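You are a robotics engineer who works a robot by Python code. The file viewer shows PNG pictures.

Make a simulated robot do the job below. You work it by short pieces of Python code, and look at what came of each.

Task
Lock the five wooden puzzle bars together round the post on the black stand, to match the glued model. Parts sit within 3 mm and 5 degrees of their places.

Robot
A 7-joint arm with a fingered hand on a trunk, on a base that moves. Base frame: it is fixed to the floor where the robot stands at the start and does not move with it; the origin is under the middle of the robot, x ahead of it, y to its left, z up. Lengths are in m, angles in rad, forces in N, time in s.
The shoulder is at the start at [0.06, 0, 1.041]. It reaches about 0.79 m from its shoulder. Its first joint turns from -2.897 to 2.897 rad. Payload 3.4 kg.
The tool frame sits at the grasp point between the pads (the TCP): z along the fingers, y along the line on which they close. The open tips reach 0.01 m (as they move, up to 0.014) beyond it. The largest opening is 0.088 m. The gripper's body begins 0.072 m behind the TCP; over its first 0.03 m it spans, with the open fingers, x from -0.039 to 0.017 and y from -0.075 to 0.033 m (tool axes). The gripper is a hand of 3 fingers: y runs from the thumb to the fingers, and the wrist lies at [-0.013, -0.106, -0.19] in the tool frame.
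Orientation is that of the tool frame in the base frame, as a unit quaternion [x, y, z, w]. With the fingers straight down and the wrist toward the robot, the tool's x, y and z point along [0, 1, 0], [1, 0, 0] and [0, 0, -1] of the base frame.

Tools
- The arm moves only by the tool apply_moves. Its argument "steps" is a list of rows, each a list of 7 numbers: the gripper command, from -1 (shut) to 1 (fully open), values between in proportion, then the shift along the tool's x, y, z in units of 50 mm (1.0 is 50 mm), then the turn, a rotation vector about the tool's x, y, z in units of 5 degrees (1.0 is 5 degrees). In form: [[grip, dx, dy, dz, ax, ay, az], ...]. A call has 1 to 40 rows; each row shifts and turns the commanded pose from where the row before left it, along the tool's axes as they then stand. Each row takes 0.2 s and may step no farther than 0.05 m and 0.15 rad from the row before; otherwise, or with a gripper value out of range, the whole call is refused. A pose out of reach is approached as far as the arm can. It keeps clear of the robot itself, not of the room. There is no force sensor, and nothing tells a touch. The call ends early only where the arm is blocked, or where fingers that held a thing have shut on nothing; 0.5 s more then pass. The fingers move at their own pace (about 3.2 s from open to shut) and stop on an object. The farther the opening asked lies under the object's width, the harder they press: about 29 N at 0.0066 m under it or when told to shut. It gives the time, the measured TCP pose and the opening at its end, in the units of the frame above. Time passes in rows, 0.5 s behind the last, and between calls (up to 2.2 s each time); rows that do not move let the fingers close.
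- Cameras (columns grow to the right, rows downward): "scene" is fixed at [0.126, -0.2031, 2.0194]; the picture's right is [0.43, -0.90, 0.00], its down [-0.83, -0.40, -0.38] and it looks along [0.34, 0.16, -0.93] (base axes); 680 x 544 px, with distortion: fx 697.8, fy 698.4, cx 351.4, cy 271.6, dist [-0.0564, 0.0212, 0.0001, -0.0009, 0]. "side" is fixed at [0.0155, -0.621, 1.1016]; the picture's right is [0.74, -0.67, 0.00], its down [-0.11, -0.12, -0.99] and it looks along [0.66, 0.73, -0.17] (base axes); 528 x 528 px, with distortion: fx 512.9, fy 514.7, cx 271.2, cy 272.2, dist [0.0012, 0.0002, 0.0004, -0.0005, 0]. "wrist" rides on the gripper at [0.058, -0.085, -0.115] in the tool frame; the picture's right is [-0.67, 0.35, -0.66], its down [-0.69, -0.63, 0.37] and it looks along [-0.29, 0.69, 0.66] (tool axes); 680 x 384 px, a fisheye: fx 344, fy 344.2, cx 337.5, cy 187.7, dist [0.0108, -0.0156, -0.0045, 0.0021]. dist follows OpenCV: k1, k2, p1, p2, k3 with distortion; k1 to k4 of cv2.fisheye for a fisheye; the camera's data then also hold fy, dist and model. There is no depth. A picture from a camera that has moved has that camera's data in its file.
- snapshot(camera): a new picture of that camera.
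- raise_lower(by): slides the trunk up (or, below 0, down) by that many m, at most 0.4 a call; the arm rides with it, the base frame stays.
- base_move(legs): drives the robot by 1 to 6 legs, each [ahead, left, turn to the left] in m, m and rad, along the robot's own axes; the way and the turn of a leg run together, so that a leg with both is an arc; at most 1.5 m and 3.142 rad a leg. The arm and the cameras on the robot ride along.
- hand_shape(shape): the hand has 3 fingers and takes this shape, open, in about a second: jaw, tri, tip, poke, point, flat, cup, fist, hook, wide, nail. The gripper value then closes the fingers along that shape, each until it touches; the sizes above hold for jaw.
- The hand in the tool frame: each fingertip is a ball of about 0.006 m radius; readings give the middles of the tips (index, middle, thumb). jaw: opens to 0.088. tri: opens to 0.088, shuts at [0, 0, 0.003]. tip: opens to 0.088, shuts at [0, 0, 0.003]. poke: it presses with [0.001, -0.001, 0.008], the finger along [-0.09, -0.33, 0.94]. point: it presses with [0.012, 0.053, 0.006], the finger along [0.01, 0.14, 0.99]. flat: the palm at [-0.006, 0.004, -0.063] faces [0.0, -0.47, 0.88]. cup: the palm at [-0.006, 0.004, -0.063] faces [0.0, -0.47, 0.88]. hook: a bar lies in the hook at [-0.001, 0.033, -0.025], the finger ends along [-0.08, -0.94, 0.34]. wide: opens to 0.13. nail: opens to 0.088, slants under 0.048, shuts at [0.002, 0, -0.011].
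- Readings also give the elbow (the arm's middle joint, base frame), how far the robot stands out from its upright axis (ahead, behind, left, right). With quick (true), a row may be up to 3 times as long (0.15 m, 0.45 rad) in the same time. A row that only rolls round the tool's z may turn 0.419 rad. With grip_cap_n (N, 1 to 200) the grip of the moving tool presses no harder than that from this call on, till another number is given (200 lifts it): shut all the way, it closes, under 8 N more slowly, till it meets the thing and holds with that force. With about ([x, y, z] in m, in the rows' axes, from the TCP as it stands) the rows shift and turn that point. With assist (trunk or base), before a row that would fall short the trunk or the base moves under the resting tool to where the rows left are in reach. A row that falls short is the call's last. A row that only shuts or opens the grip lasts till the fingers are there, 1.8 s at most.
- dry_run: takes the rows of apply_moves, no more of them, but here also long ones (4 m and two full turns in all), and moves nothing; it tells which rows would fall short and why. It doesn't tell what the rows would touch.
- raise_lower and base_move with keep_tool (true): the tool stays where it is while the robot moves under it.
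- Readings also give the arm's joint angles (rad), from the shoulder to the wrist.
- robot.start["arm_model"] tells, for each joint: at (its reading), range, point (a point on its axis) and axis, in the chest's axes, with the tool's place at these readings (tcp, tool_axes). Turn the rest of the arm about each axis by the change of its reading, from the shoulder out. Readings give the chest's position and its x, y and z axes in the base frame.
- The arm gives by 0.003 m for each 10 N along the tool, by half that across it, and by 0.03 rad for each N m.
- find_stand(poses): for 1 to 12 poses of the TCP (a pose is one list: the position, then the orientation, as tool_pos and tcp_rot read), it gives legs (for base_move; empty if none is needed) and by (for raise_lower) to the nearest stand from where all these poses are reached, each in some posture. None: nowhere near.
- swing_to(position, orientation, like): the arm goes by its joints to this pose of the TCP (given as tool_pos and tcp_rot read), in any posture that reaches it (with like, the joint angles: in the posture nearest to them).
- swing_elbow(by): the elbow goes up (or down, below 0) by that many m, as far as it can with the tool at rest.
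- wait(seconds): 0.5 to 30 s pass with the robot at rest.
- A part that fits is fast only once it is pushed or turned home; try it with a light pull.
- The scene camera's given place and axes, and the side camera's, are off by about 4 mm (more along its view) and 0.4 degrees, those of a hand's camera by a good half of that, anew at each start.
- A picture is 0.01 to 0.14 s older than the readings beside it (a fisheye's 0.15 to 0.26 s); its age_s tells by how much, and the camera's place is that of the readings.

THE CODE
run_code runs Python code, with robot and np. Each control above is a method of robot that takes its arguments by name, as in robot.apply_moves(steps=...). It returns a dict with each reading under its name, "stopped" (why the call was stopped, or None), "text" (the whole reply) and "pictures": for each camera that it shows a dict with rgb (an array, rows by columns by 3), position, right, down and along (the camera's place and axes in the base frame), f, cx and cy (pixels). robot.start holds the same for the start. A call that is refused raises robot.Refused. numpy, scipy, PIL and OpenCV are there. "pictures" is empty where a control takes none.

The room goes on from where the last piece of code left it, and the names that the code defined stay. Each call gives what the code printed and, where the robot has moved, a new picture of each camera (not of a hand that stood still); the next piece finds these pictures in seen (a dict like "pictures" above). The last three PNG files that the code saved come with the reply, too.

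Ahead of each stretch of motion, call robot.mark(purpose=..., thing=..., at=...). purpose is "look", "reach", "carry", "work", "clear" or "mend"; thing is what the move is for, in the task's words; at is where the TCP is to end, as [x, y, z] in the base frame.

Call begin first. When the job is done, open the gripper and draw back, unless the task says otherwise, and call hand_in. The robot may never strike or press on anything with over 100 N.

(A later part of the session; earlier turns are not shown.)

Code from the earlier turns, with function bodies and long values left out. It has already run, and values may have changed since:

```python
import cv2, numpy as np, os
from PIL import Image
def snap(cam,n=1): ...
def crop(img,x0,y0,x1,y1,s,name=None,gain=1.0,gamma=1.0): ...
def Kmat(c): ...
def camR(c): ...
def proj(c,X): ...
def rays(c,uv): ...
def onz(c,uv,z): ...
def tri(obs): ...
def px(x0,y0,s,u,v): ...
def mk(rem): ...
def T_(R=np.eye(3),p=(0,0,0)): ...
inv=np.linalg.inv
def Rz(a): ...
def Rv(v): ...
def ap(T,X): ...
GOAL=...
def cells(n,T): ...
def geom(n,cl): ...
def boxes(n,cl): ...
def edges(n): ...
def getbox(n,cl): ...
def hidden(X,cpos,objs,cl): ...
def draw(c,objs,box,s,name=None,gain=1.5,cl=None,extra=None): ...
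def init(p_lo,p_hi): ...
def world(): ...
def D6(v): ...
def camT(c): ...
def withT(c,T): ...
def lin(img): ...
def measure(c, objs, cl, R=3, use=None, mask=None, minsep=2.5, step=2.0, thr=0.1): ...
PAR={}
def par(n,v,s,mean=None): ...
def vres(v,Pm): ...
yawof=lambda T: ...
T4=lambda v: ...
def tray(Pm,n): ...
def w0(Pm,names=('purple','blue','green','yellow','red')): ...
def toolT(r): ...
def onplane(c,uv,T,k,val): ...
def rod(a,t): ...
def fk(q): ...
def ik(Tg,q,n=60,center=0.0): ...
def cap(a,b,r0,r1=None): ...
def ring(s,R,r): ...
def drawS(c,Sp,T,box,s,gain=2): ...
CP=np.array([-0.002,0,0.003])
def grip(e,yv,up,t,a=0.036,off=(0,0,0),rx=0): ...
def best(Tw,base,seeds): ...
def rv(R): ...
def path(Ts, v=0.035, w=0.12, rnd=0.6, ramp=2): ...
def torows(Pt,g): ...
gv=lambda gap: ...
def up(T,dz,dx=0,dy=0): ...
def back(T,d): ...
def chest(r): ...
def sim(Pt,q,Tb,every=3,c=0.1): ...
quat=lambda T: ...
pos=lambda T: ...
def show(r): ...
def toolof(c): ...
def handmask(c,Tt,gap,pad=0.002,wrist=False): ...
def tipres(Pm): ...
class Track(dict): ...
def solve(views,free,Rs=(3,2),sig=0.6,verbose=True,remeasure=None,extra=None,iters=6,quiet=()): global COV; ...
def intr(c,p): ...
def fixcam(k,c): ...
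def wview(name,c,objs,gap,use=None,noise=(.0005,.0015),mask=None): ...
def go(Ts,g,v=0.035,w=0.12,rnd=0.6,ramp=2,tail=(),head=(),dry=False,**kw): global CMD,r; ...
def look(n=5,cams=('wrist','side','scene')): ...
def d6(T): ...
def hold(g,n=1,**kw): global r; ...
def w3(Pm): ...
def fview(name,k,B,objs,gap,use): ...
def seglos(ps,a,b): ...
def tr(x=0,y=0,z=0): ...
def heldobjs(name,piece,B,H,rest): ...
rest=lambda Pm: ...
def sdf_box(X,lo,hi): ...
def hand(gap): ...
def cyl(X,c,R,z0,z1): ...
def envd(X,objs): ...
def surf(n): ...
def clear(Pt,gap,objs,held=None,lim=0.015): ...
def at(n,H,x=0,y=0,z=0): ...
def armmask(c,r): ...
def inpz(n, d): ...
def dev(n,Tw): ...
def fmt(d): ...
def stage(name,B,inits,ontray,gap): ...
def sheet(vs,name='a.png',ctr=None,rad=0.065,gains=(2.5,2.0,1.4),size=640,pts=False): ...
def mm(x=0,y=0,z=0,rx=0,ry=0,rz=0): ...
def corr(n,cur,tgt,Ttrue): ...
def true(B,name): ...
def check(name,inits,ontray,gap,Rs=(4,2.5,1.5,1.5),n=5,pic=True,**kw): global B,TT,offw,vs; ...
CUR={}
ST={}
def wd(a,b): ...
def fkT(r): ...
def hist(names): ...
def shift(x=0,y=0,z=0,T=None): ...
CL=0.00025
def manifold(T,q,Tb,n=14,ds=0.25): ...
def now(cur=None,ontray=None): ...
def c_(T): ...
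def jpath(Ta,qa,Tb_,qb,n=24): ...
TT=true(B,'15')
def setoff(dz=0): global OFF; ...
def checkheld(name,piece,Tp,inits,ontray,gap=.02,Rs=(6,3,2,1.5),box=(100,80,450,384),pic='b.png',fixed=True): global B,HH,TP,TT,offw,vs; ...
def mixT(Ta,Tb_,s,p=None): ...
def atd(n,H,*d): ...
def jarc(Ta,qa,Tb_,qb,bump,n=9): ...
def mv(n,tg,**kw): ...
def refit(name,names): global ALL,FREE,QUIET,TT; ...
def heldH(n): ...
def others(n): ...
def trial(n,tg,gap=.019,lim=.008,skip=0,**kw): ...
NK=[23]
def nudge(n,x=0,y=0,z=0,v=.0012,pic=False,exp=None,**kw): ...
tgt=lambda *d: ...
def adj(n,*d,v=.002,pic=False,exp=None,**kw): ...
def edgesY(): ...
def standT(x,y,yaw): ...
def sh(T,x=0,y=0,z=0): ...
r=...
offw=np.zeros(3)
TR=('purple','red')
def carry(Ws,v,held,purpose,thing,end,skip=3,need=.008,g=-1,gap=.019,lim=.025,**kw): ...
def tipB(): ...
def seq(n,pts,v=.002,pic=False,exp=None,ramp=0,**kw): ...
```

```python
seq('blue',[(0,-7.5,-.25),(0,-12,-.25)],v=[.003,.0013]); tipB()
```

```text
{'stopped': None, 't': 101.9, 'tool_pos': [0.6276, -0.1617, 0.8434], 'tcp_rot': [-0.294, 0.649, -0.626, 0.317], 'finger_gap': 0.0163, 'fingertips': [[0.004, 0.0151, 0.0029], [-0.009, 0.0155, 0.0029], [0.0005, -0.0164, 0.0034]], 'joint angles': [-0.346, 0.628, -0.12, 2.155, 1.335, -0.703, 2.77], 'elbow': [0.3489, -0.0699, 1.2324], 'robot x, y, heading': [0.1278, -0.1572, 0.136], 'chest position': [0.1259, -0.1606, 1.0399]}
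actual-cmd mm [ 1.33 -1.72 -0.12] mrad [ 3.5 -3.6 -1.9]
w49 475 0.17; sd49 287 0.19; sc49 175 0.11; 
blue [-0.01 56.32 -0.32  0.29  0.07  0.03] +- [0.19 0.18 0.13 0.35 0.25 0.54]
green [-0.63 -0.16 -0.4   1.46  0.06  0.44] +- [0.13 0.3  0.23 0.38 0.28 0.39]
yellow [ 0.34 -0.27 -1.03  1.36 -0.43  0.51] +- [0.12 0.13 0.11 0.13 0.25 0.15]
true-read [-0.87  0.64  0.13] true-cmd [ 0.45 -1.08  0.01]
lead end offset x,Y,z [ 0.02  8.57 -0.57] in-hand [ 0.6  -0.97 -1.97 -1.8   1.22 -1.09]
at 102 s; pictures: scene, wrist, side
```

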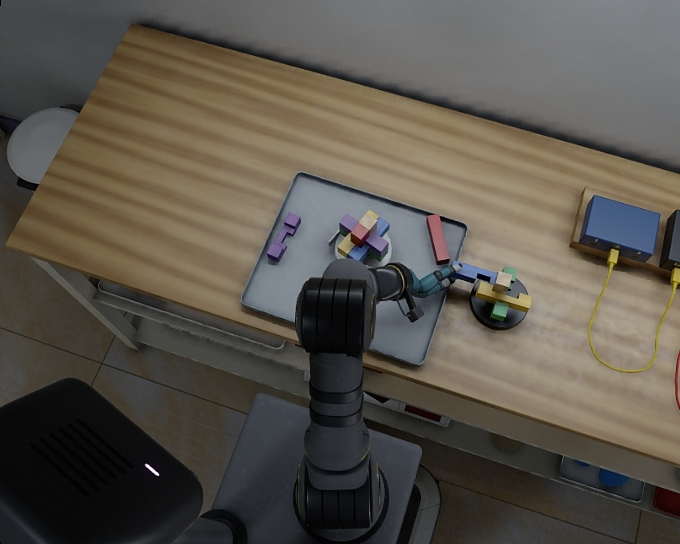

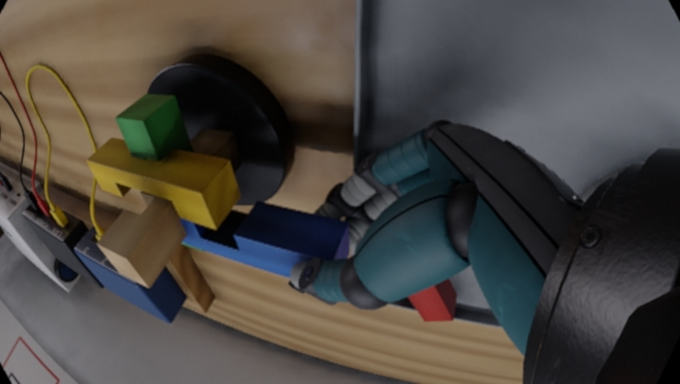

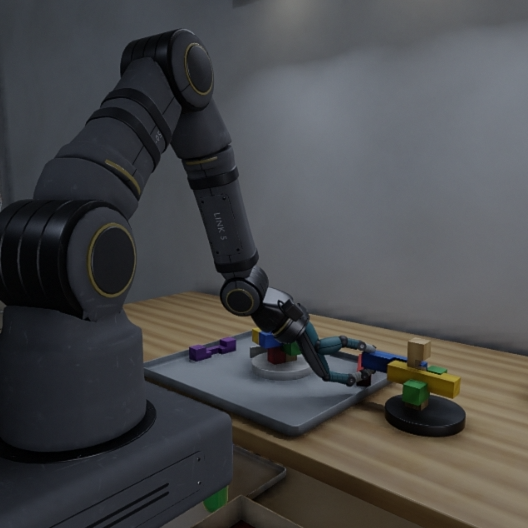

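```python
seq('blue',[(0.1,-5,.35),(0.1,-11,.35),(0.1,-30,.35)],v=[.003,.002,.005]); tipB()
```

```text
{'stopped': None, 't': 104.2, 'tool_pos': [0.6311, -0.1896, 0.8455], 'tcp_rot': [-0.296, 0.648, -0.625, 0.318], 'finger_gap': 0.0174, 'fingertips': [[0.0045, 0.0157, 0.0041], [-0.0089, 0.0169, 0.0034], [0.0003, -0.0149, 0.0031]], 'joint angles': [-0.318, 0.623, -0.185, 2.18, 1.225, -0.649, 2.831], 'elbow': [0.3505, -0.0772, 1.2317], 'robot x, y, heading': [0.1278, -0.1572, 0.136], 'chest position': [0.1261, -0.159, 1.041]}
actual-cmd mm [0.26 0.52 0.27] mrad [ 3.9 -0.8 -0.3]
w50 457 0.18; sd50 262 0.20; sc50 148 0.14; 
blue [ 0.35 27.7  -0.19  0.76 -1.13  0.51] +- [0.26 0.24 0.16 0.28 0.31 0.39]
green [-0.05 -0.59 -0.49  1.34  0.07 -0.15] +- [0.13 0.36 0.26 0.33 0.31 0.48]
yellow [ 0.69 -0.41 -1.03  1.42 -0.48  0.74] +- [0.14 0.13 0.12 0.14 0.24 0.15]
true-read [ 0.21 -0.16 -0.04] true-cmd [0.47 0.36 0.23]
lead end offset x,Y,z [  0.78 -20.05  -0.82] in-hand [ 0.64 -1.42 -1.97 -0.61  1.62 -1.59]
at 104 s; pictures: scene, wrist, side
```

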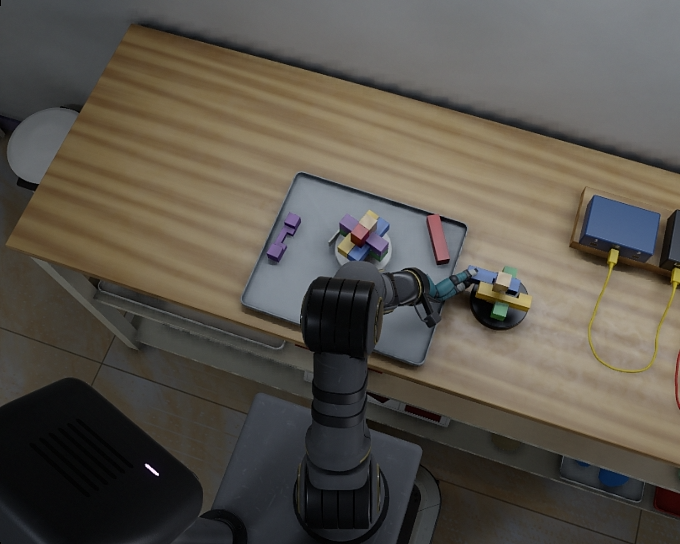

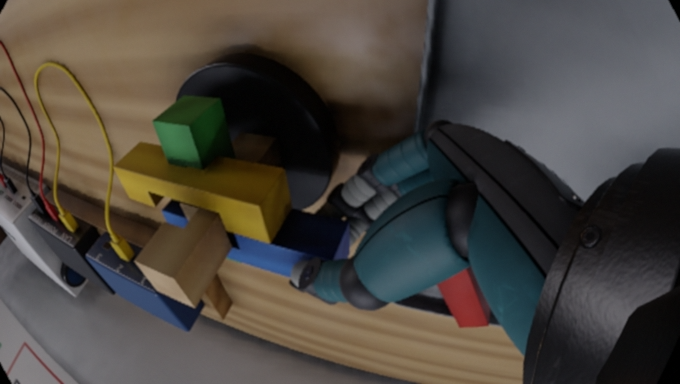

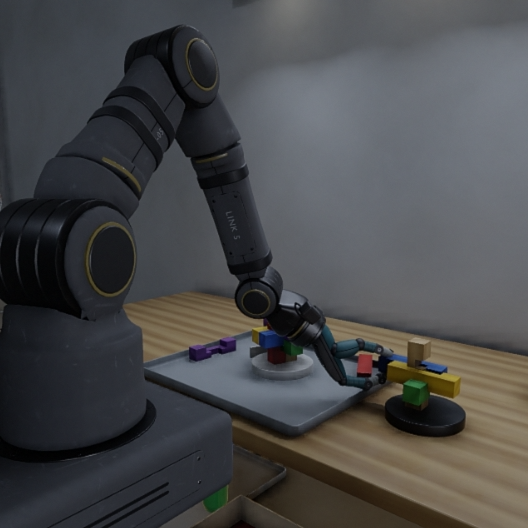

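```python
seq('blue',[(0,-8,.1)],v=.0016,pic=True,gains=(1.8,1.8,1.2)); tipB()
```

```text
{'stopped': None, 't': 106.0, 'tool_pos': [0.6335, -0.1987, 0.8444], 'tcp_rot': [-0.295, 0.649, -0.625, 0.318], 'finger_gap': 0.018, 'fingertips': [[0.0051, 0.0141, 0.0034], [-0.0089, 0.0169, 0.0034], [-0.0003, -0.0152, 0.002]], 'joint angles': [-0.3, 0.623, -0.194, 2.182, 1.189, -0.639, 2.848], 'elbow': [0.3532, -0.0822, 1.2347], 'robot x, y, heading': [0.1278, -0.1572, 0.136], 'chest position': [0.1262, -0.159, 1.041]}
actual-cmd mm [ 0.07 -0.91 -0.6 ] mrad [ 3.1 -0.1 -2.6]
w51 446 0.16; sd51 259 0.19; sc51 151 0.22; 
blue [ 0.21 18.55  0.13  0.29 -1.81  1.38] +- [0.31 0.24 0.18 0.3  0.35 0.46]
green [ 0.67 -1.4  -0.74  1.08  0.16 -1.17] +- [0.14 0.36 0.26 0.33 0.3  0.48]
yellow [ 0.78 -0.67 -1.15  1.3  -0.46  0.11] +- [0.14 0.13 0.12 0.15 0.23 0.16]
true-read [ 1.33 -0.4   0.35] true-cmd [ 1.39 -1.31 -0.25]
lead end offset x,Y,z [  1.36 -29.19  -0.1 ] in-hand [ 0.02 -0.72 -1.27  0.14  2.66 -1.2 ]
at 106 s; pictures: scene, wrist, side, a.png
```

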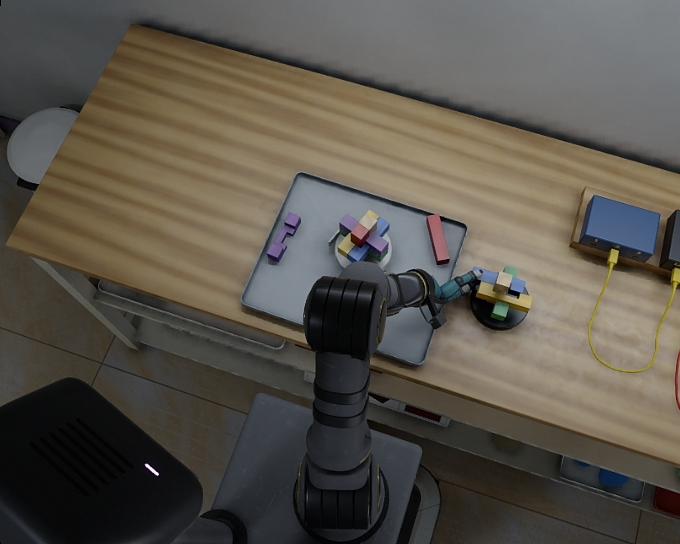

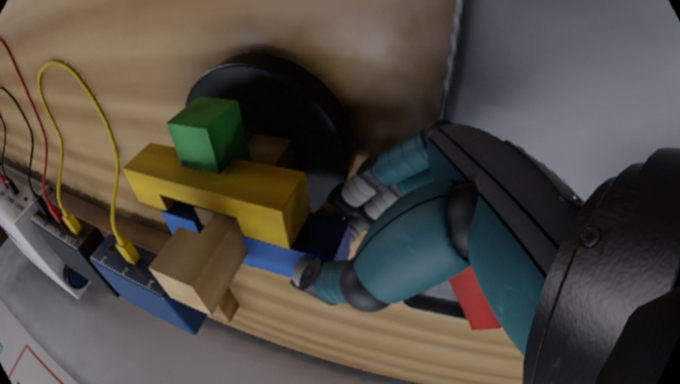

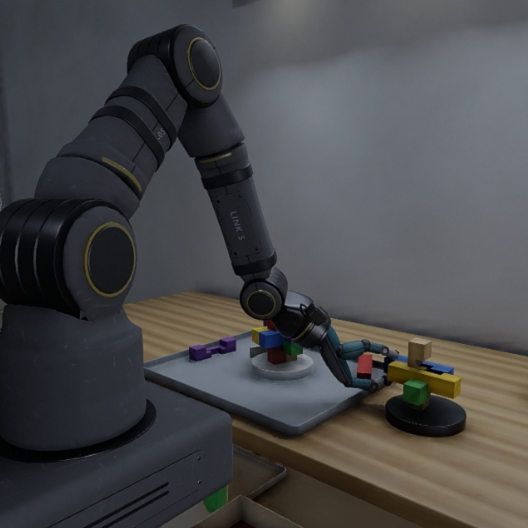

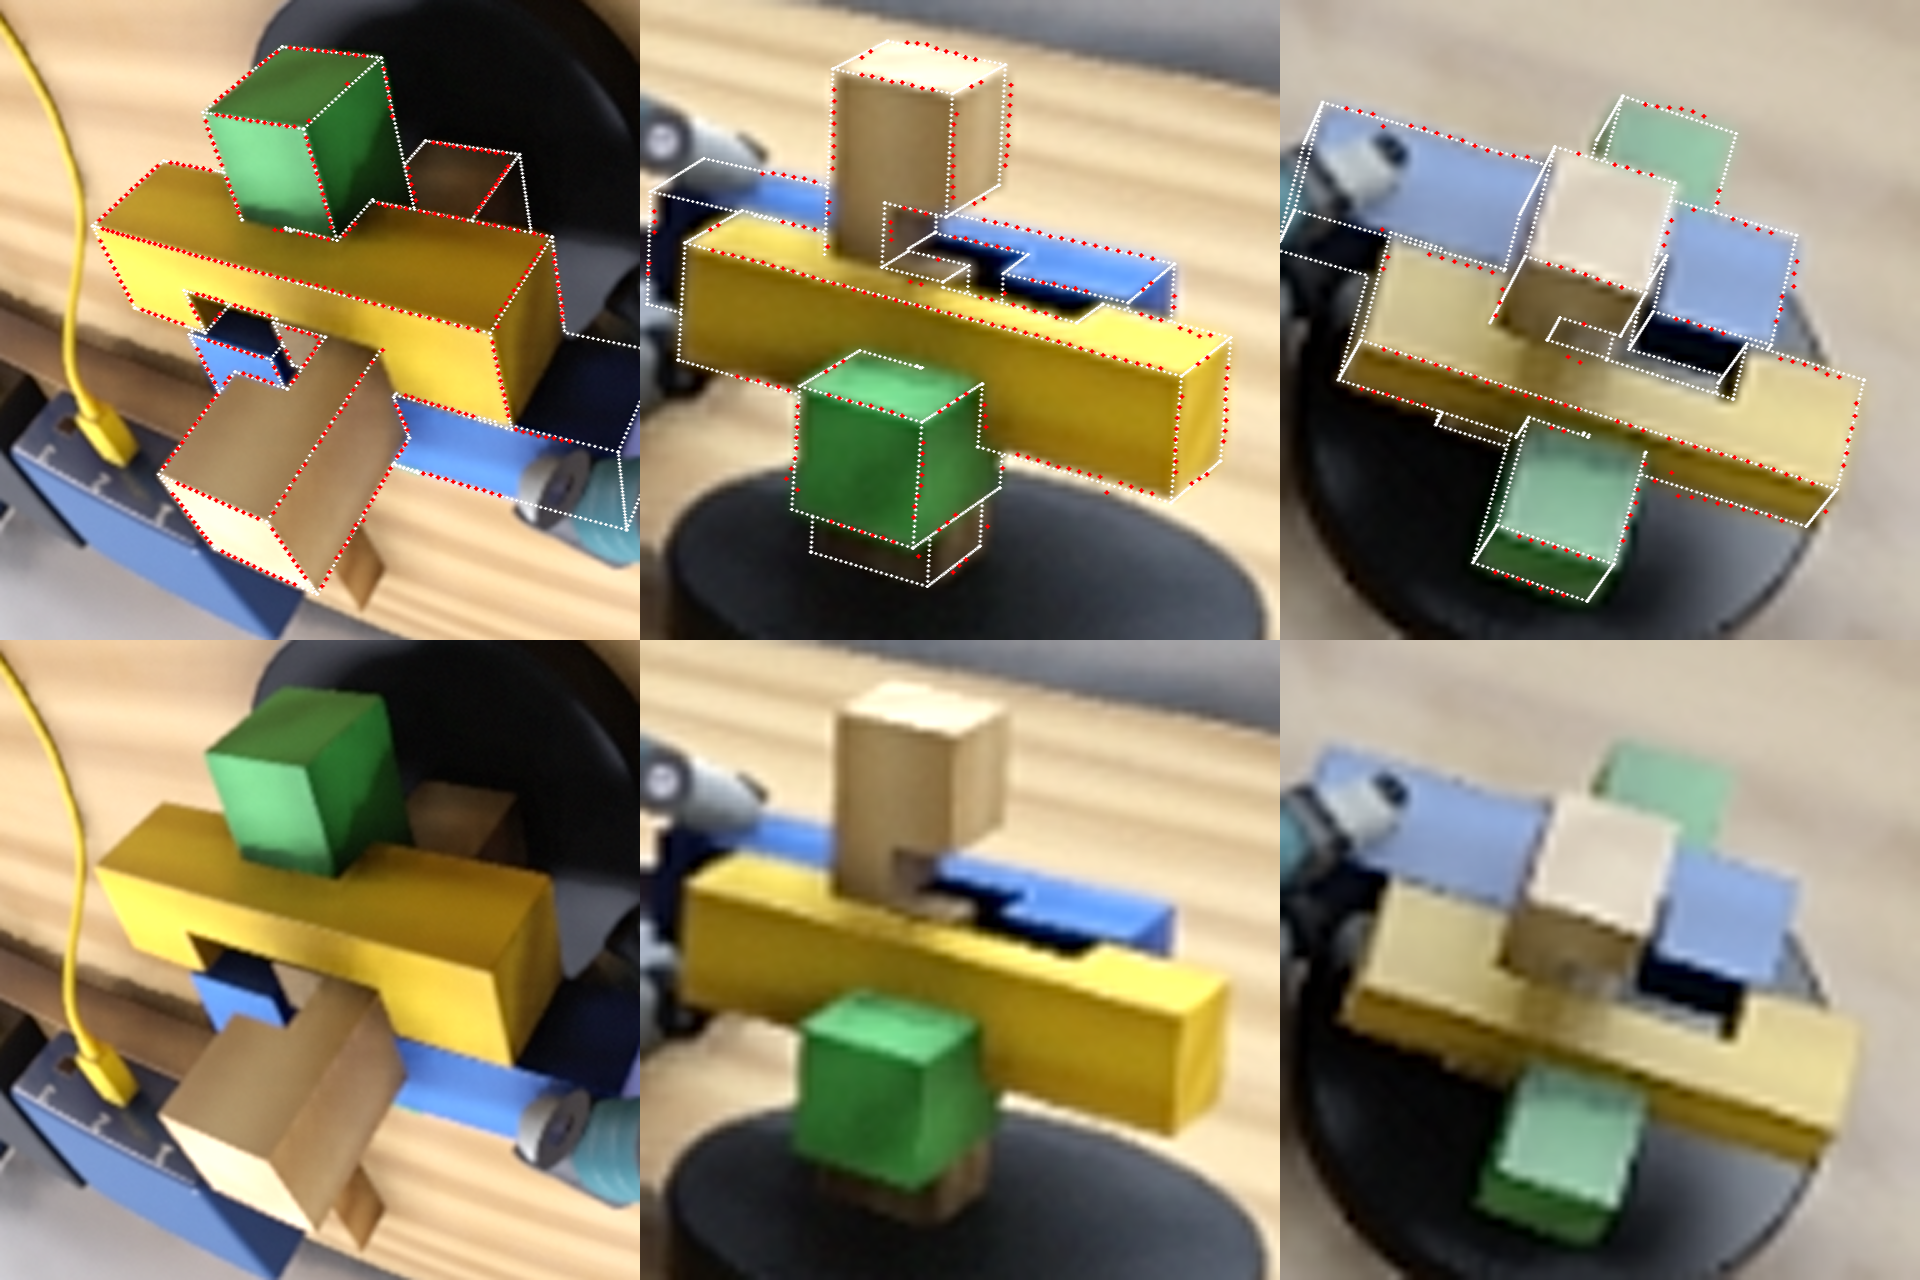

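```python
PZ0=PAR['PZ'].copy()
def check(name,inits,ontray,gap,Rs=(4,2.5,1.5,1.5),n=5,pic=True,Bq=None,**kw):
    global offw,B,vs,TT
    B=look(n) if Bq is None else Bq; vs=stage(name,B,inits,ontray,gap); par('PZ',PAR['PZ'],[.001,.001,.00002,.012]); nk=len(inits)
    solve(vs,[k+'_'+name for k in inits]+['PZ','n_w'+name],Rs=Rs,verbose=False)
    sd=np.sqrt(np.diag(COV[0]))
    for v in vs: e=vres(v,PAR) if len(v['M']) else [9]; print(v['name'],len(e),'%.2f'%np.median(np.abs(e)),end='; ')
    print('\nstand moved',np.round((PAR['PZ']-PZ0)*[1e3,1e3,1e3,57.3],2),'+-',np.round(sd[6*nk:6*nk+4]*[1e3,1e3,1e3,57.3],2))
    for i,k in enumerate(inits): print(k,fmt(PAR[k+'_'+name]),'+-',fmt(sd[6*i:6*i+6])); CUR[k]=PAR[k+'_'+name].copy()
    TT=true(B,name); offw=TT[:3,3]-B['T'][:3,3]; print('true-cmd',np.round((TT-B['cmd'])[:3,3]*1000,2)); ST[name]=(B,vs)
    kw.setdefault('gains',(1.8,1.8,1.2))
    if pic: sheet(vs,pts=True,**kw)
for nm in ['48','49','50','51']:
    check(nm,{k:PAR[k+'_'+nm].copy() for k in ['blue','green','yellow']},TR,.019,Bq=ST[nm][0],pic=nm=='51',Rs=(2.5,1.5,1.5))
tipB()
```

```text
w48 465 0.19; sd48 297 0.13; sc48 185 0.11; 
stand moved [ 0.07 -0.02  0.01  0.04] +- [0.16 0.15 0.02 0.42]
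blue [ 0.04 68.54  0.7   0.44  0.08 -0.49] +- [0.48 0.23 0.13 0.25 0.24 0.56]
green [-0.65 -0.1  -0.34  1.44 -0.03  0.42] +- [0.18 0.3  0.17 0.4  0.21 0.55]
yellow [ 0.25 -0.17 -0.94  1.4  -0.54  0.51] +- [0.17 0.18 0.11 0.14 0.28 0.45]
true-cmd [ 0.79 -0.83  0.94]
w49 477 0.17; sd49 290 0.19; sc49 175 0.11; 
stand moved [ 0.03 -0.06  0.01  0.07] +- [0.16 0.14 0.02 0.42]
blue [ 0.02 56.35 -0.32  0.28  0.08 -0.04] +- [0.41 0.24 0.13 0.35 0.25 0.68]
green [-0.68 -0.13 -0.38  1.49  0.04  0.34] +- [0.18 0.32 0.23 0.38 0.28 0.57]
yellow [ 0.29 -0.2  -1.01  1.36 -0.43  0.45] +- [0.17 0.17 0.11 0.14 0.25 0.45]
true-cmd [ 0.42 -1.1   0.03]
w50 457 0.17; sd50 265 0.19; sc50 147 0.12; 
stand moved [ 0.11 -0.1   0.02  0.21] +- [0.16 0.14 0.02 0.36]
blue [ 0.31 27.77 -0.17  0.72 -1.14  0.25] +- [0.3  0.27 0.16 0.28 0.31 0.52]
green [-0.17 -0.56 -0.46  1.36  0.06 -0.41] +- [0.18 0.38 0.27 0.33 0.31 0.6 ]
yellow [ 0.58 -0.31 -1.05  1.41 -0.37  0.54] +- [0.18 0.16 0.12 0.14 0.23 0.4 ]
true-cmd [0.42 0.32 0.27]
w51 447 0.16; sd51 258 0.12; sc51 145 0.12; 
stand moved [ 0.15 -0.8   0.02  0.08] +- [0.16 0.14 0.02 0.34]
blue [-0.02 19.    0.22  0.17 -1.25  0.73] +- [0.34 0.26 0.18 0.3  0.36 0.57]
green [ 0.22 -0.88 -0.44  1.19  0.12 -1.16] +- [0.19 0.37 0.27 0.33 0.3  0.58]
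yellow [ 0.4  -0.27 -1.    1.35 -0.43  0.12] +- [0.19 0.16 0.12 0.15 0.22 0.37]
true-cmd [ 1.07 -1.84 -0.05]
lead end offset x,Y,z [  0.58 -28.74   0.08] in-hand [-0.11 -0.78 -1.38 -0.43  2.01 -1.01]
at 106 s; pictures: a.png
```

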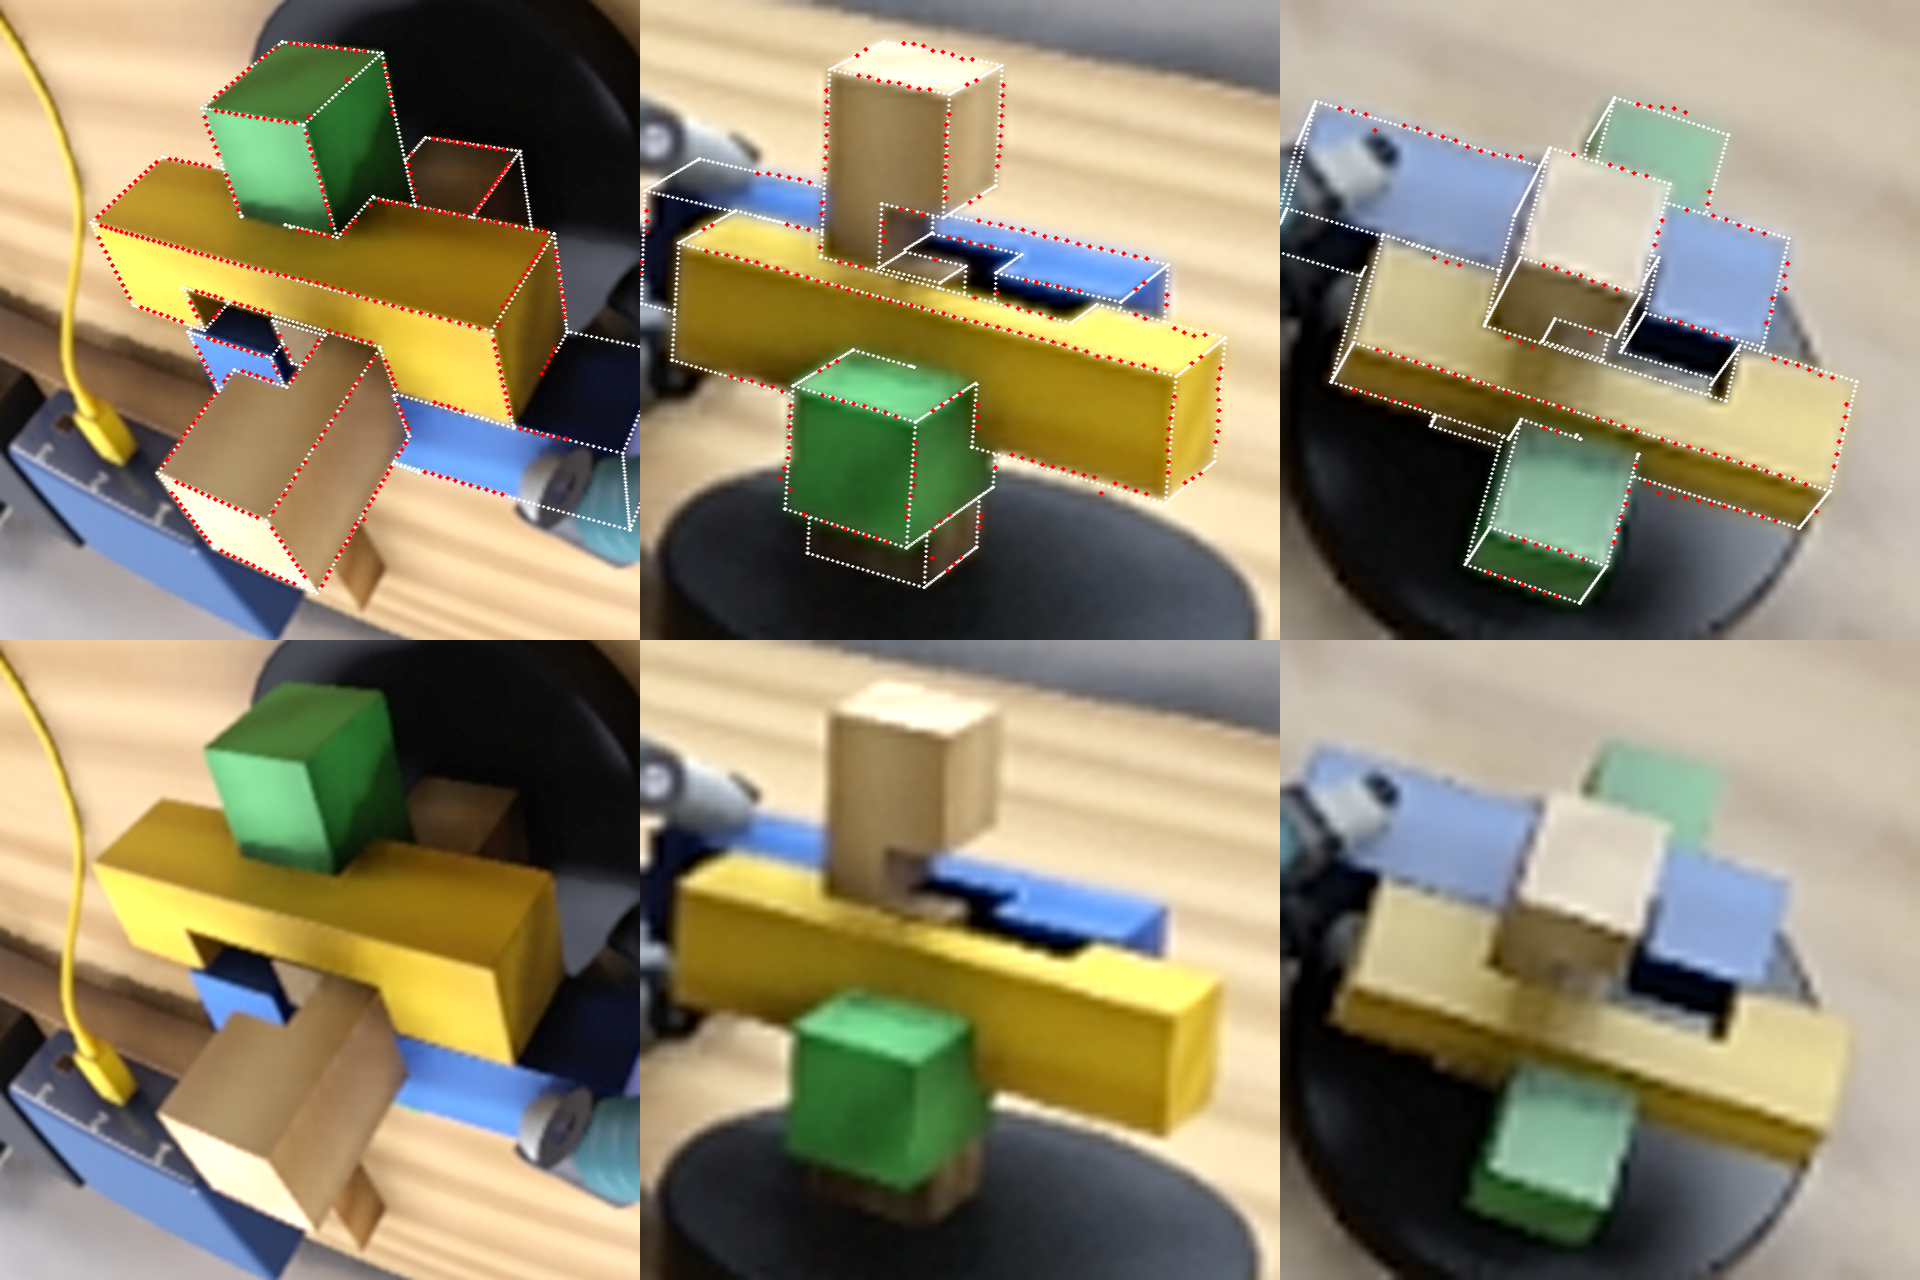

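```python
seq('blue',[(0.1,-11,-.2)],v=.0025); tipB()
```

```text
{'stopped': None, 't': 107.7, 'tool_pos': [0.6344, -0.2101, 0.8449], 'tcp_rot': [-0.294, 0.649, -0.626, 0.317], 'finger_gap': 0.016, 'fingertips': [[0.0051, 0.0141, 0.0034], [-0.0088, 0.0154, 0.0024], [0.0004, -0.0153, 0.0029]], 'joint angles': [-0.276, 0.623, -0.206, 2.187, 1.145, -0.625, 2.868], 'elbow': [0.3556, -0.0855, 1.2355], 'robot x, y, heading': [0.1278, -0.1572, 0.136], 'chest position': [0.1261, -0.159, 1.041]}
actual-cmd mm [-0.36 -0.56  0.23] mrad [ 2.3 -1.7 -0.8]
w52 415 0.18; sd52 242 0.18; sc52 141 0.13; 
stand moved [ 0.14 -1.04  0.03  0.28] +- [0.16 0.15 0.02 0.34]
blue [ 0.08  7.72  0.09  0.69 -2.06  0.21] +- [0.37 0.29 0.21 0.31 0.57 0.6 ]
green [ 0.09 -0.82 -0.4   1.04  0.11 -1.28] +- [0.2  0.36 0.27 0.32 0.29 0.55]
yellow [ 0.3  -0.31 -1.01  1.24 -0.54 -0.32] +- [0.19 0.16 0.13 0.16 0.23 0.37]
true-cmd [ 0.91 -1.91  0.27]
lead end offset x,Y,z [  0.27 -40.03  -0.48] in-hand [ 0.32 -1.07 -1.45  0.29  1.65 -1.59]
at 108 s; pictures: scene, wrist, side
```

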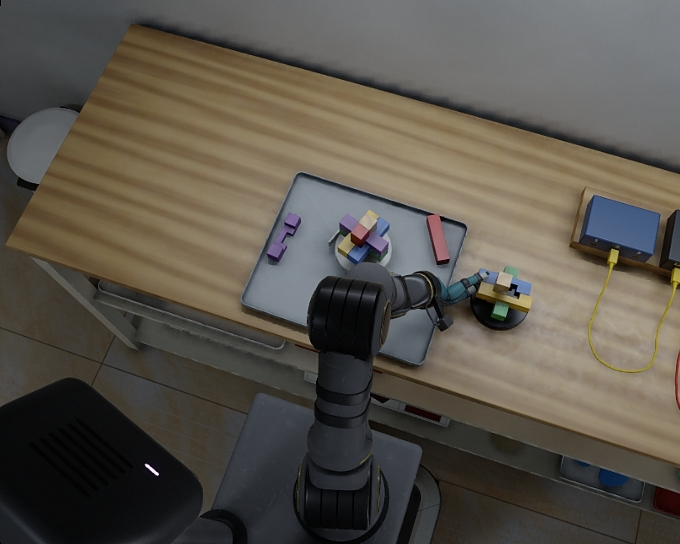

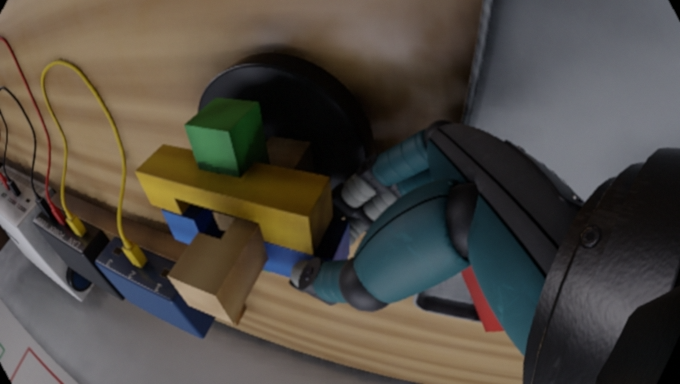

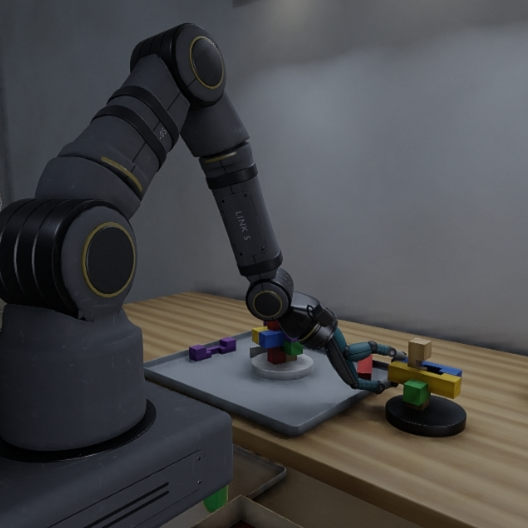

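```python
seq('blue',[(0.1,-7.9,-.3)],v=.002,pic=True); tipB()
```

```text
{'stopped': None, 't': 109.2, 'tool_pos': [0.637, -0.2175, 0.8442], 'tcp_rot': [-0.294, 0.649, -0.626, 0.317], 'finger_gap': 0.0158, 'fingertips': [[0.0051, 0.0141, 0.0034], [-0.0095, 0.0174, 0.0031], [0.0004, -0.0153, 0.0029]], 'joint angles': [-0.258, 0.625, -0.213, 2.183, 1.114, -0.616, 2.882], 'elbow': [0.3576, -0.0879, 1.2325], 'robot x, y, heading': [0.1278, -0.1572, 0.136], 'chest position': [0.1261, -0.159, 1.041]}
actual-cmd mm [ 1.16 -0.98  0.38] mrad [ 4.6 -1.  -0.9]
w53 399 0.15; sd53 246 0.13; sc53 145 0.12; 
stand moved [-0.01 -1.41  0.03  0.27] +- [0.16 0.15 0.02 0.34]
blue [ 0.46  0.55  0.26  1.45 -2.38 -0.55] +- [0.31 0.22 0.2  0.37 0.69 0.56]
green [ 0.57 -0.52 -0.16  1.09 -0.07 -1.07] +- [0.21 0.35 0.28 0.33 0.29 0.53]
yellow [ 0.68  0.09 -0.89  0.93 -0.77 -0.81] +- [0.19 0.15 0.13 0.17 0.24 0.37]
true-cmd [ 1.63 -1.78  0.59]
lead end offset x,Y,z [  0.03 -47.18  -0.96] in-hand [-0.02 -0.85 -0.74  0.59  0.8  -2.27]
at 109 s; pictures: scene, wrist, side, a.png
```

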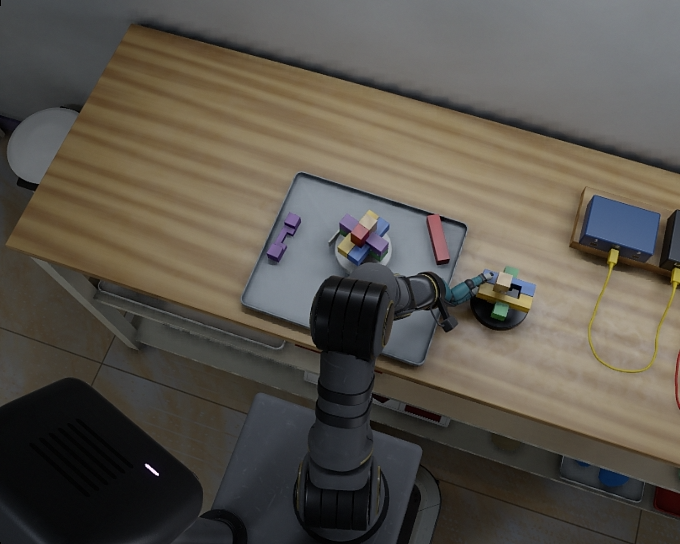

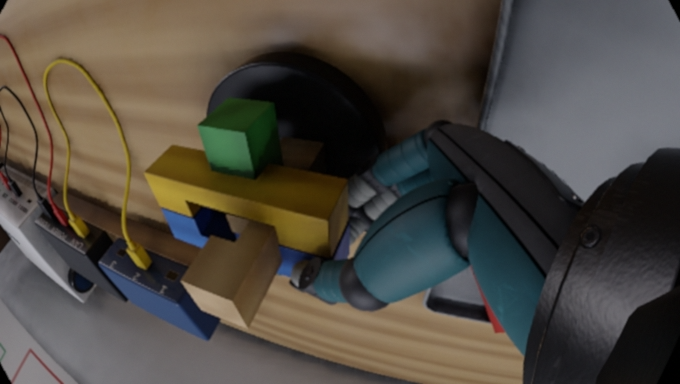

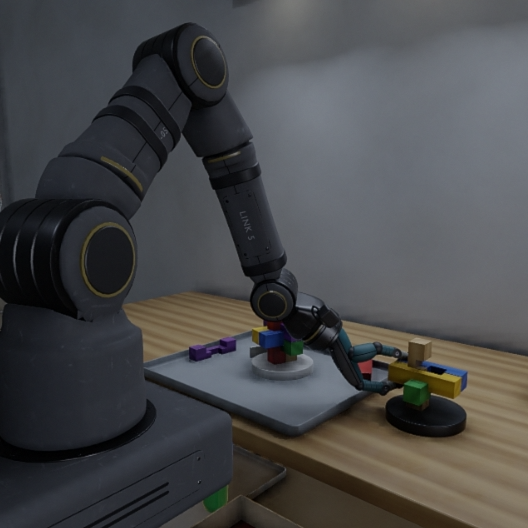

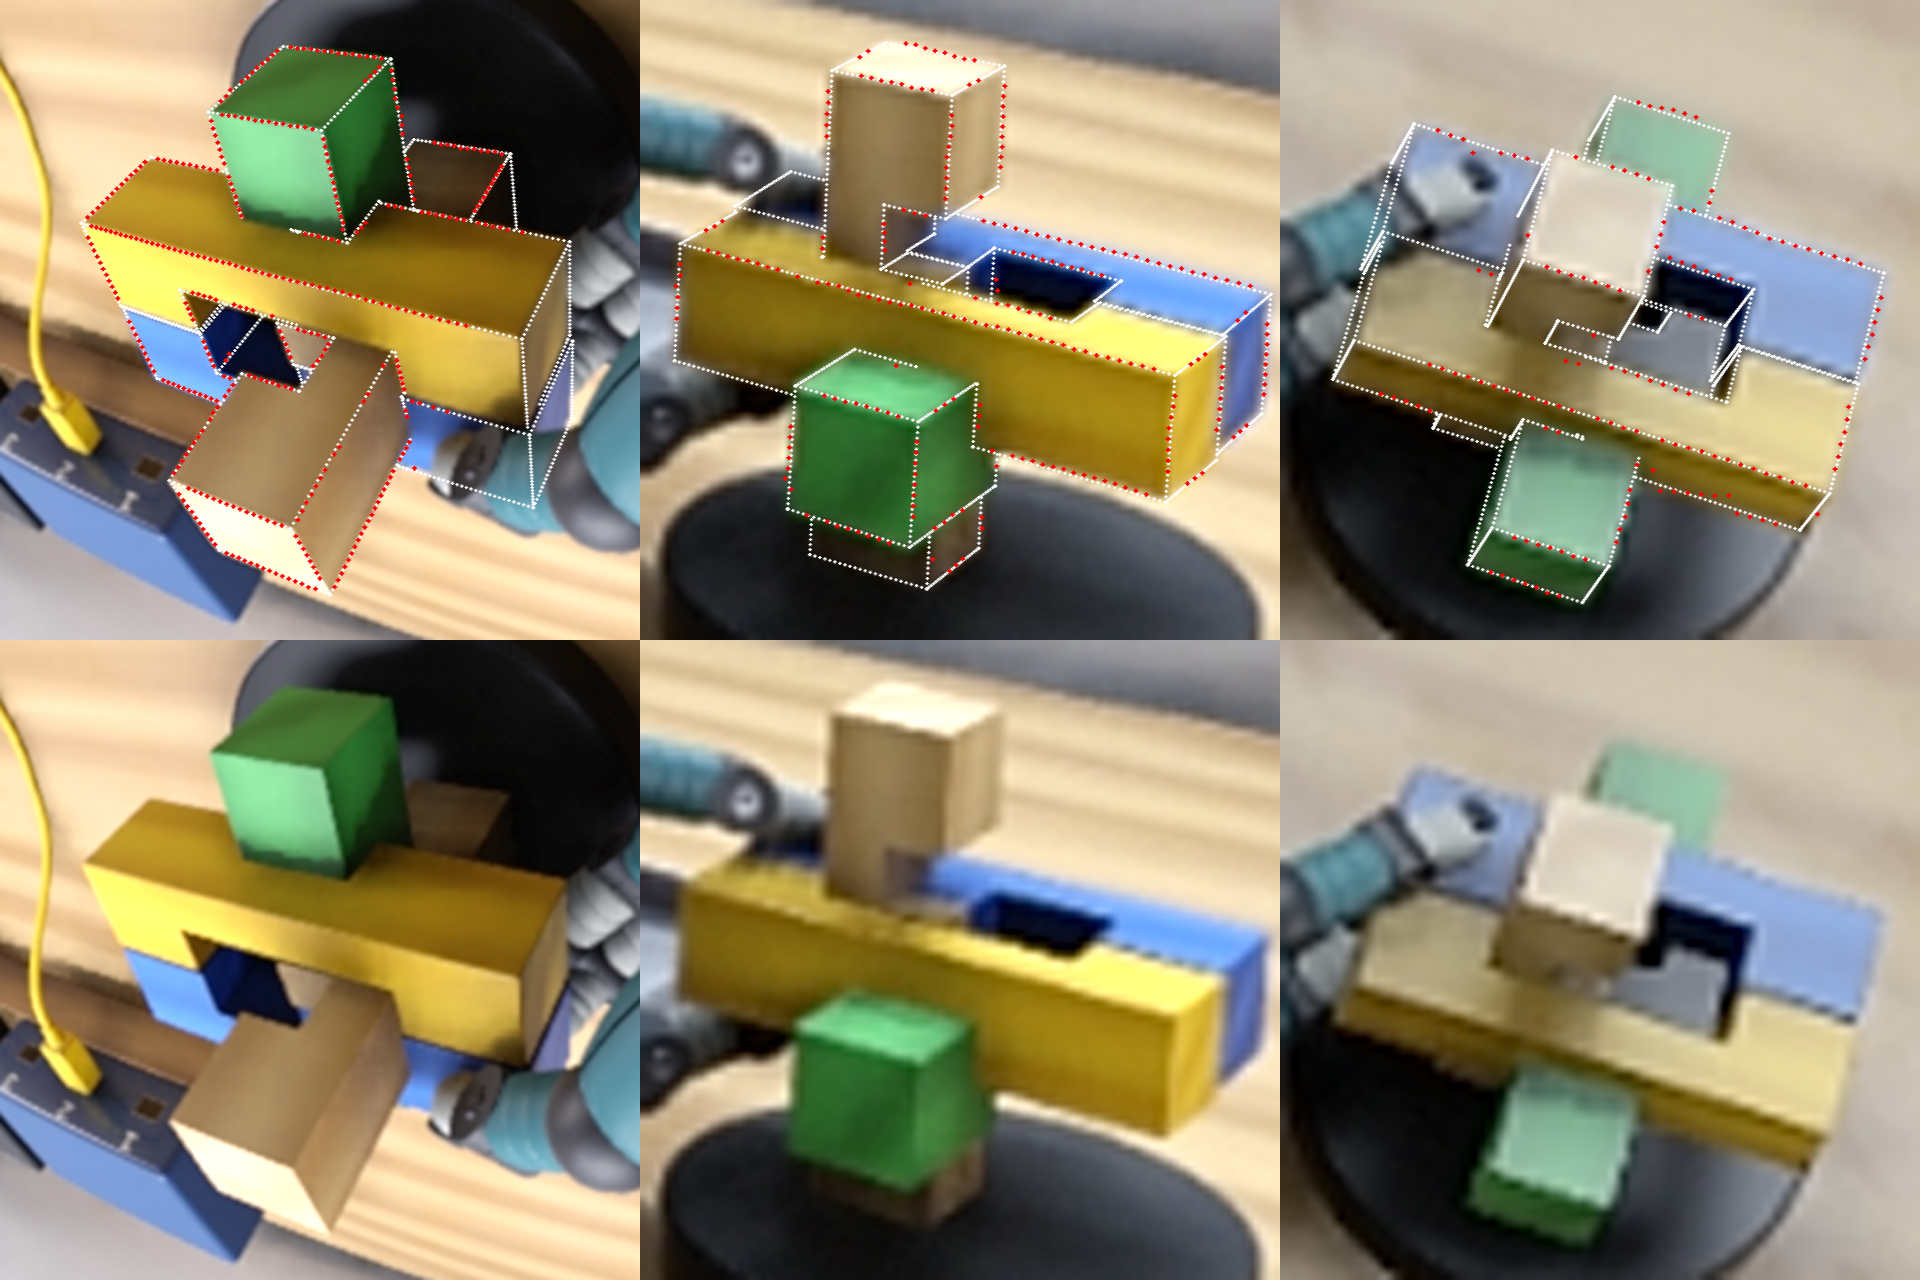

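```python
import inspect
print(CP, GOAL['purple'], GOAL['red'])
for c in ['wrist','side','scene']:
    p=robot.snapshot(camera=c)['pictures'][c]; Image.fromarray(p['rgb']).save(c+'.png')
```

```text
[-0.002  0.     0.003] [[-1.     0.    -0.     0.   ]
 [-0.     1.    -0.     0.   ]
 [-0.     0.    -1.     0.012]
 [ 0.     0.     0.     1.   ]] [[-0.    -1.     0.     0.   ]
 [-0.    -0.     1.    -0.012]
 [-1.    -0.     0.     0.   ]
 [ 0.     0.     0.     1.   ]]
at 109 s; pictures: wrist.png, side.png, scene.png
```

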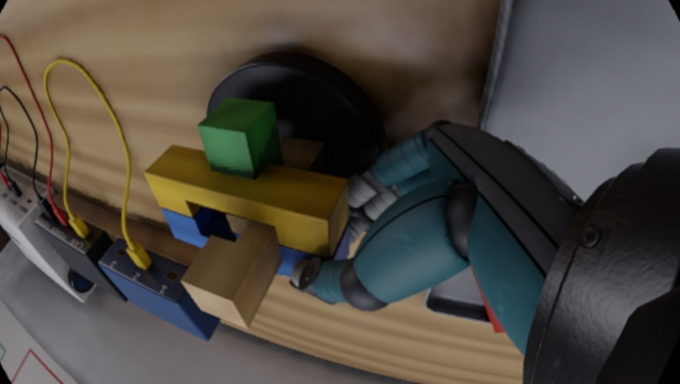

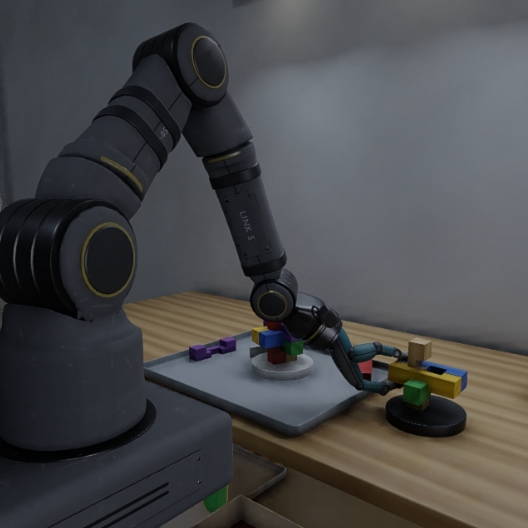

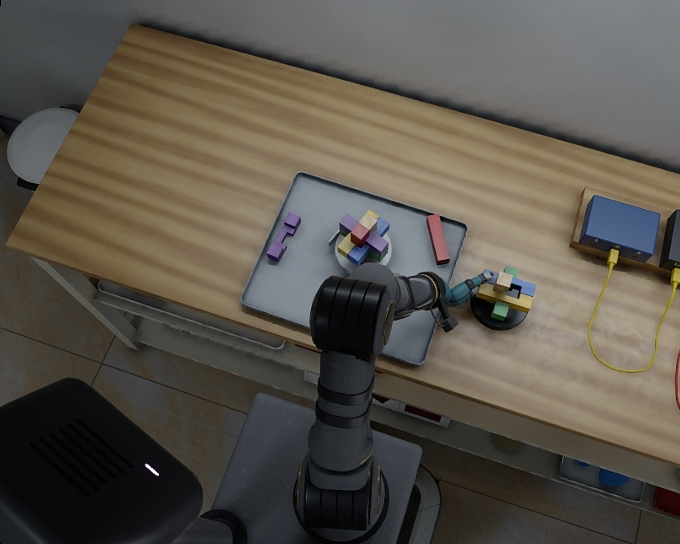

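```python
def occ(n,P,T=None):
    x=ap(inv(GOAL[n] if T is None else T),P); return np.min([sdf_box(x,lo,hi) for lo,hi in getbox(n,CL)],0)<0
for Z in [30,18,6,-6,-18,-30]:
    print('Z',Z,' (rows Y from +42 to -42, cols X from -42 to 42)')
    for Y in range(42,-43,-12):
        s=''
        for X in range(-42,43,12):
            c=[n[0].upper() if n!='post' else 'o' for n in GOAL if occ(n,np.array([[X,Y,Z]])/1000.)[0]]
            s+=''.join(c) if c else '.'
            s+=' '
        print('%4d'%Y,s)
print({k:fmt(v) for k,v in CUR.items()})
print(np.round(inv(T4(PAR['PZ']))@TT,4)); print(r['text'])
```

```text
Z 30  (rows Y from +42 to -42, cols X from -42 to 42)
  42 . . . . . . . . 
  30 . . . . . . . . 
  18 . . . o o . . . 
   6 . . . o o . . . 
  -6 . . . R R . . . 
 -18 . . . R R . . . 
 -30 . . . . . . . . 
 -42 . . . . . . . . 
Z 18  (rows Y from +42 to -42, cols X from -42 to 42)
  42 . . . . . . . . 
  30 . . . . . . . . 
  18 . . . o o . . . 
   6 P P P P P P P P 
  -6 P P P R R P P P 
 -18 . . . R R . . . 
 -30 . . . . . . . . 
 -42 . . . . . . . . 
Z 6  (rows Y from +42 to -42, cols X from -42 to 42)
  42 . . Y Y B B . . 
  30 . . Y Y B B . . 
  18 . . Y o B B . . 
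   6 P P Y o B B P P 
  -6 P P Y R R B P P 
 -18 . . Y R R B . . 
 -30 . . Y Y B B . . 
 -42 . . Y Y B B . . 
Z -6  (rows Y from +42 to -42, cols X from -42 to 42)
  42 . . Y Y B B . . 
  30 . . Y Y B B . . 
  18 . . Y o B B . . 
   6 G G Y o B B G G 
  -6 G G G R R B G G 
 -18 . . Y R R B . . 
 -30 . . Y Y B B . . 
 -42 . . Y Y B B . . 
Z -18  (rows Y from +42 to -42, cols X from -42 to 42)
  42 . . . . . . . . 
  30 . . . . . . . . 
  18 . . . o o . . . 
   6 G G G G G G G G 
  -6 G G G R R G G G 
 -18 . . . R R . . . 
 -30 . . . . . . . . 
 -42 . . . . . . . . 
Z -30  (rows Y from +42 to -42, cols X from -42 to 42)
  42 . . . . . . . . 
  30 . . . . . . . . 
  18 . . . o o . . . 
   6 . . . o o . . . 
  -6 . . . R R . . . 
 -18 . . . R R . . . 
 -30 . . . . . . . . 
 -42 . . . . . . . . 
{'green': array([ 0.57, -0.52, -0.16,  1.09, -0.07, -1.07]), 'yellow': array([ 0.68,  0.09, -0.89,  0.93, -0.77, -0.81]), 'blue': array([ 0.46,  0.55,  0.26,  1.45, -2.38, -0.55])}
[[-0.7266  0.023   0.6867  0.0082]
 [-0.6857  0.0396 -0.7268  0.0388]
 [-0.0439 -0.999  -0.013   0.0019]
 [ 0.      0.      0.      1.    ]]
t: 109.2
tool_pos: [0.637, -0.2175, 0.8442]
tcp_rot: [-0.294, 0.649, -0.626, 0.317]
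finger_gap: 0.0158
shape: jaw
fingertips: [[0.0051, 0.0141, 0.0034], [-0.0095, 0.0174, 0.0031], [0.0004, -0.0153, 0.0029]]
joint angles: [-0.258, 0.625, -0.213, 2.183, 1.114, -0.616, 2.882]
elbow: [0.3576, -0.0879, 1.2325]
joints allow a turn about the tool's z of: [0.0, -6.283]
trunk travel left (down, up): [-0.514, 0.076]
robot x, y, heading: [0.1278, -0.1572, 0.136]
stands out: [0.518, 0.245, 0.262, 0.26]
chest position: [0.1261, -0.159, 1.041]
chest axes: [[0.991, 0.134, 0.0002], [-0.134, 0.991, -0.0006], [-0.0002, 0.0006, 1.0]]
at 109 s; pictures: none, as the robot has not moved
```

```python
T1=shift(0,-.6,-.6)
print(clear([TT,sh(TT,0,-.6,-.6)],.036,now()))
robot.mark(purpose='carry',thing='blue puzzle bar',at=pos(T1))
go([T1],-1,v=.0012,ramp=0,tail=[-1])
NK[0]+=1
check(str(NK[0]),{'blue':CUR['blue']+mm(0,-.5,-.5),'green':CUR['green'],'yellow':CUR['yellow']},TR,.019,pic=True)
```

```text
hand-rim 13.3 mm at 1.00 [-14.  31. -51.]
    hand-stand 7.6 mm at 1.00 [ 10.  34. -30.]
    hand-yellow1 5.8 mm at 0.00 [ 5. 24.  2.]
    hand-blue2 5.5 mm at 0.00 [ 5. 24.  2.]
    hand-post5 4.5 mm at 1.00 [ 5. 24.  2.]
0.004501033538597087
{'stopped': None, 't': 109.7, 'tool_pos': [0.6374, -0.2179, 0.8439], 'tcp_rot': [-0.296, 0.648, -0.625, 0.319], 'finger_gap': 0.0162, 'fingertips': [[0.0051, 0.0141, 0.0034], [-0.0092, 0.0167, 0.0025], [-0.0005, -0.0156, 0.0036]], 'joint angles': [-0.257, 0.627, -0.213, 2.183, 1.11, -0.616, 2.883], 'elbow': [0.3576, -0.0879, 1.2325], 'robot x, y, heading': [0.1278, -0.1572, 0.136], 'chest position': [0.1261, -0.159, 1.041]}
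actual-cmd mm [ 1.4  -0.75  0.7 ] mrad [ 4.6 -1.1 -0.6]
w54 417 0.14; sd54 243 0.18; sc54 145 0.18; 
stand moved [ 0.02 -1.4   0.03  0.34] +- [0.16 0.15 0.02 0.33]
blue [-0.39 -0.05  0.35  1.35 -3.16  0.51] +- [0.32 0.22 0.19 0.33 0.57 0.56]
green [ 0.54 -0.51 -0.2   1.1  -0.04 -1.15] +- [0.2  0.36 0.28 0.33 0.29 0.52]
yellow [ 0.7   0.07 -0.96  0.97 -0.68 -0.87] +- [0.19 0.15 0.13 0.17 0.24 0.36]
true-cmd [ 1.83 -1.51  0.84]
at 110 s; pictures: scene, wrist, side, a.png
```

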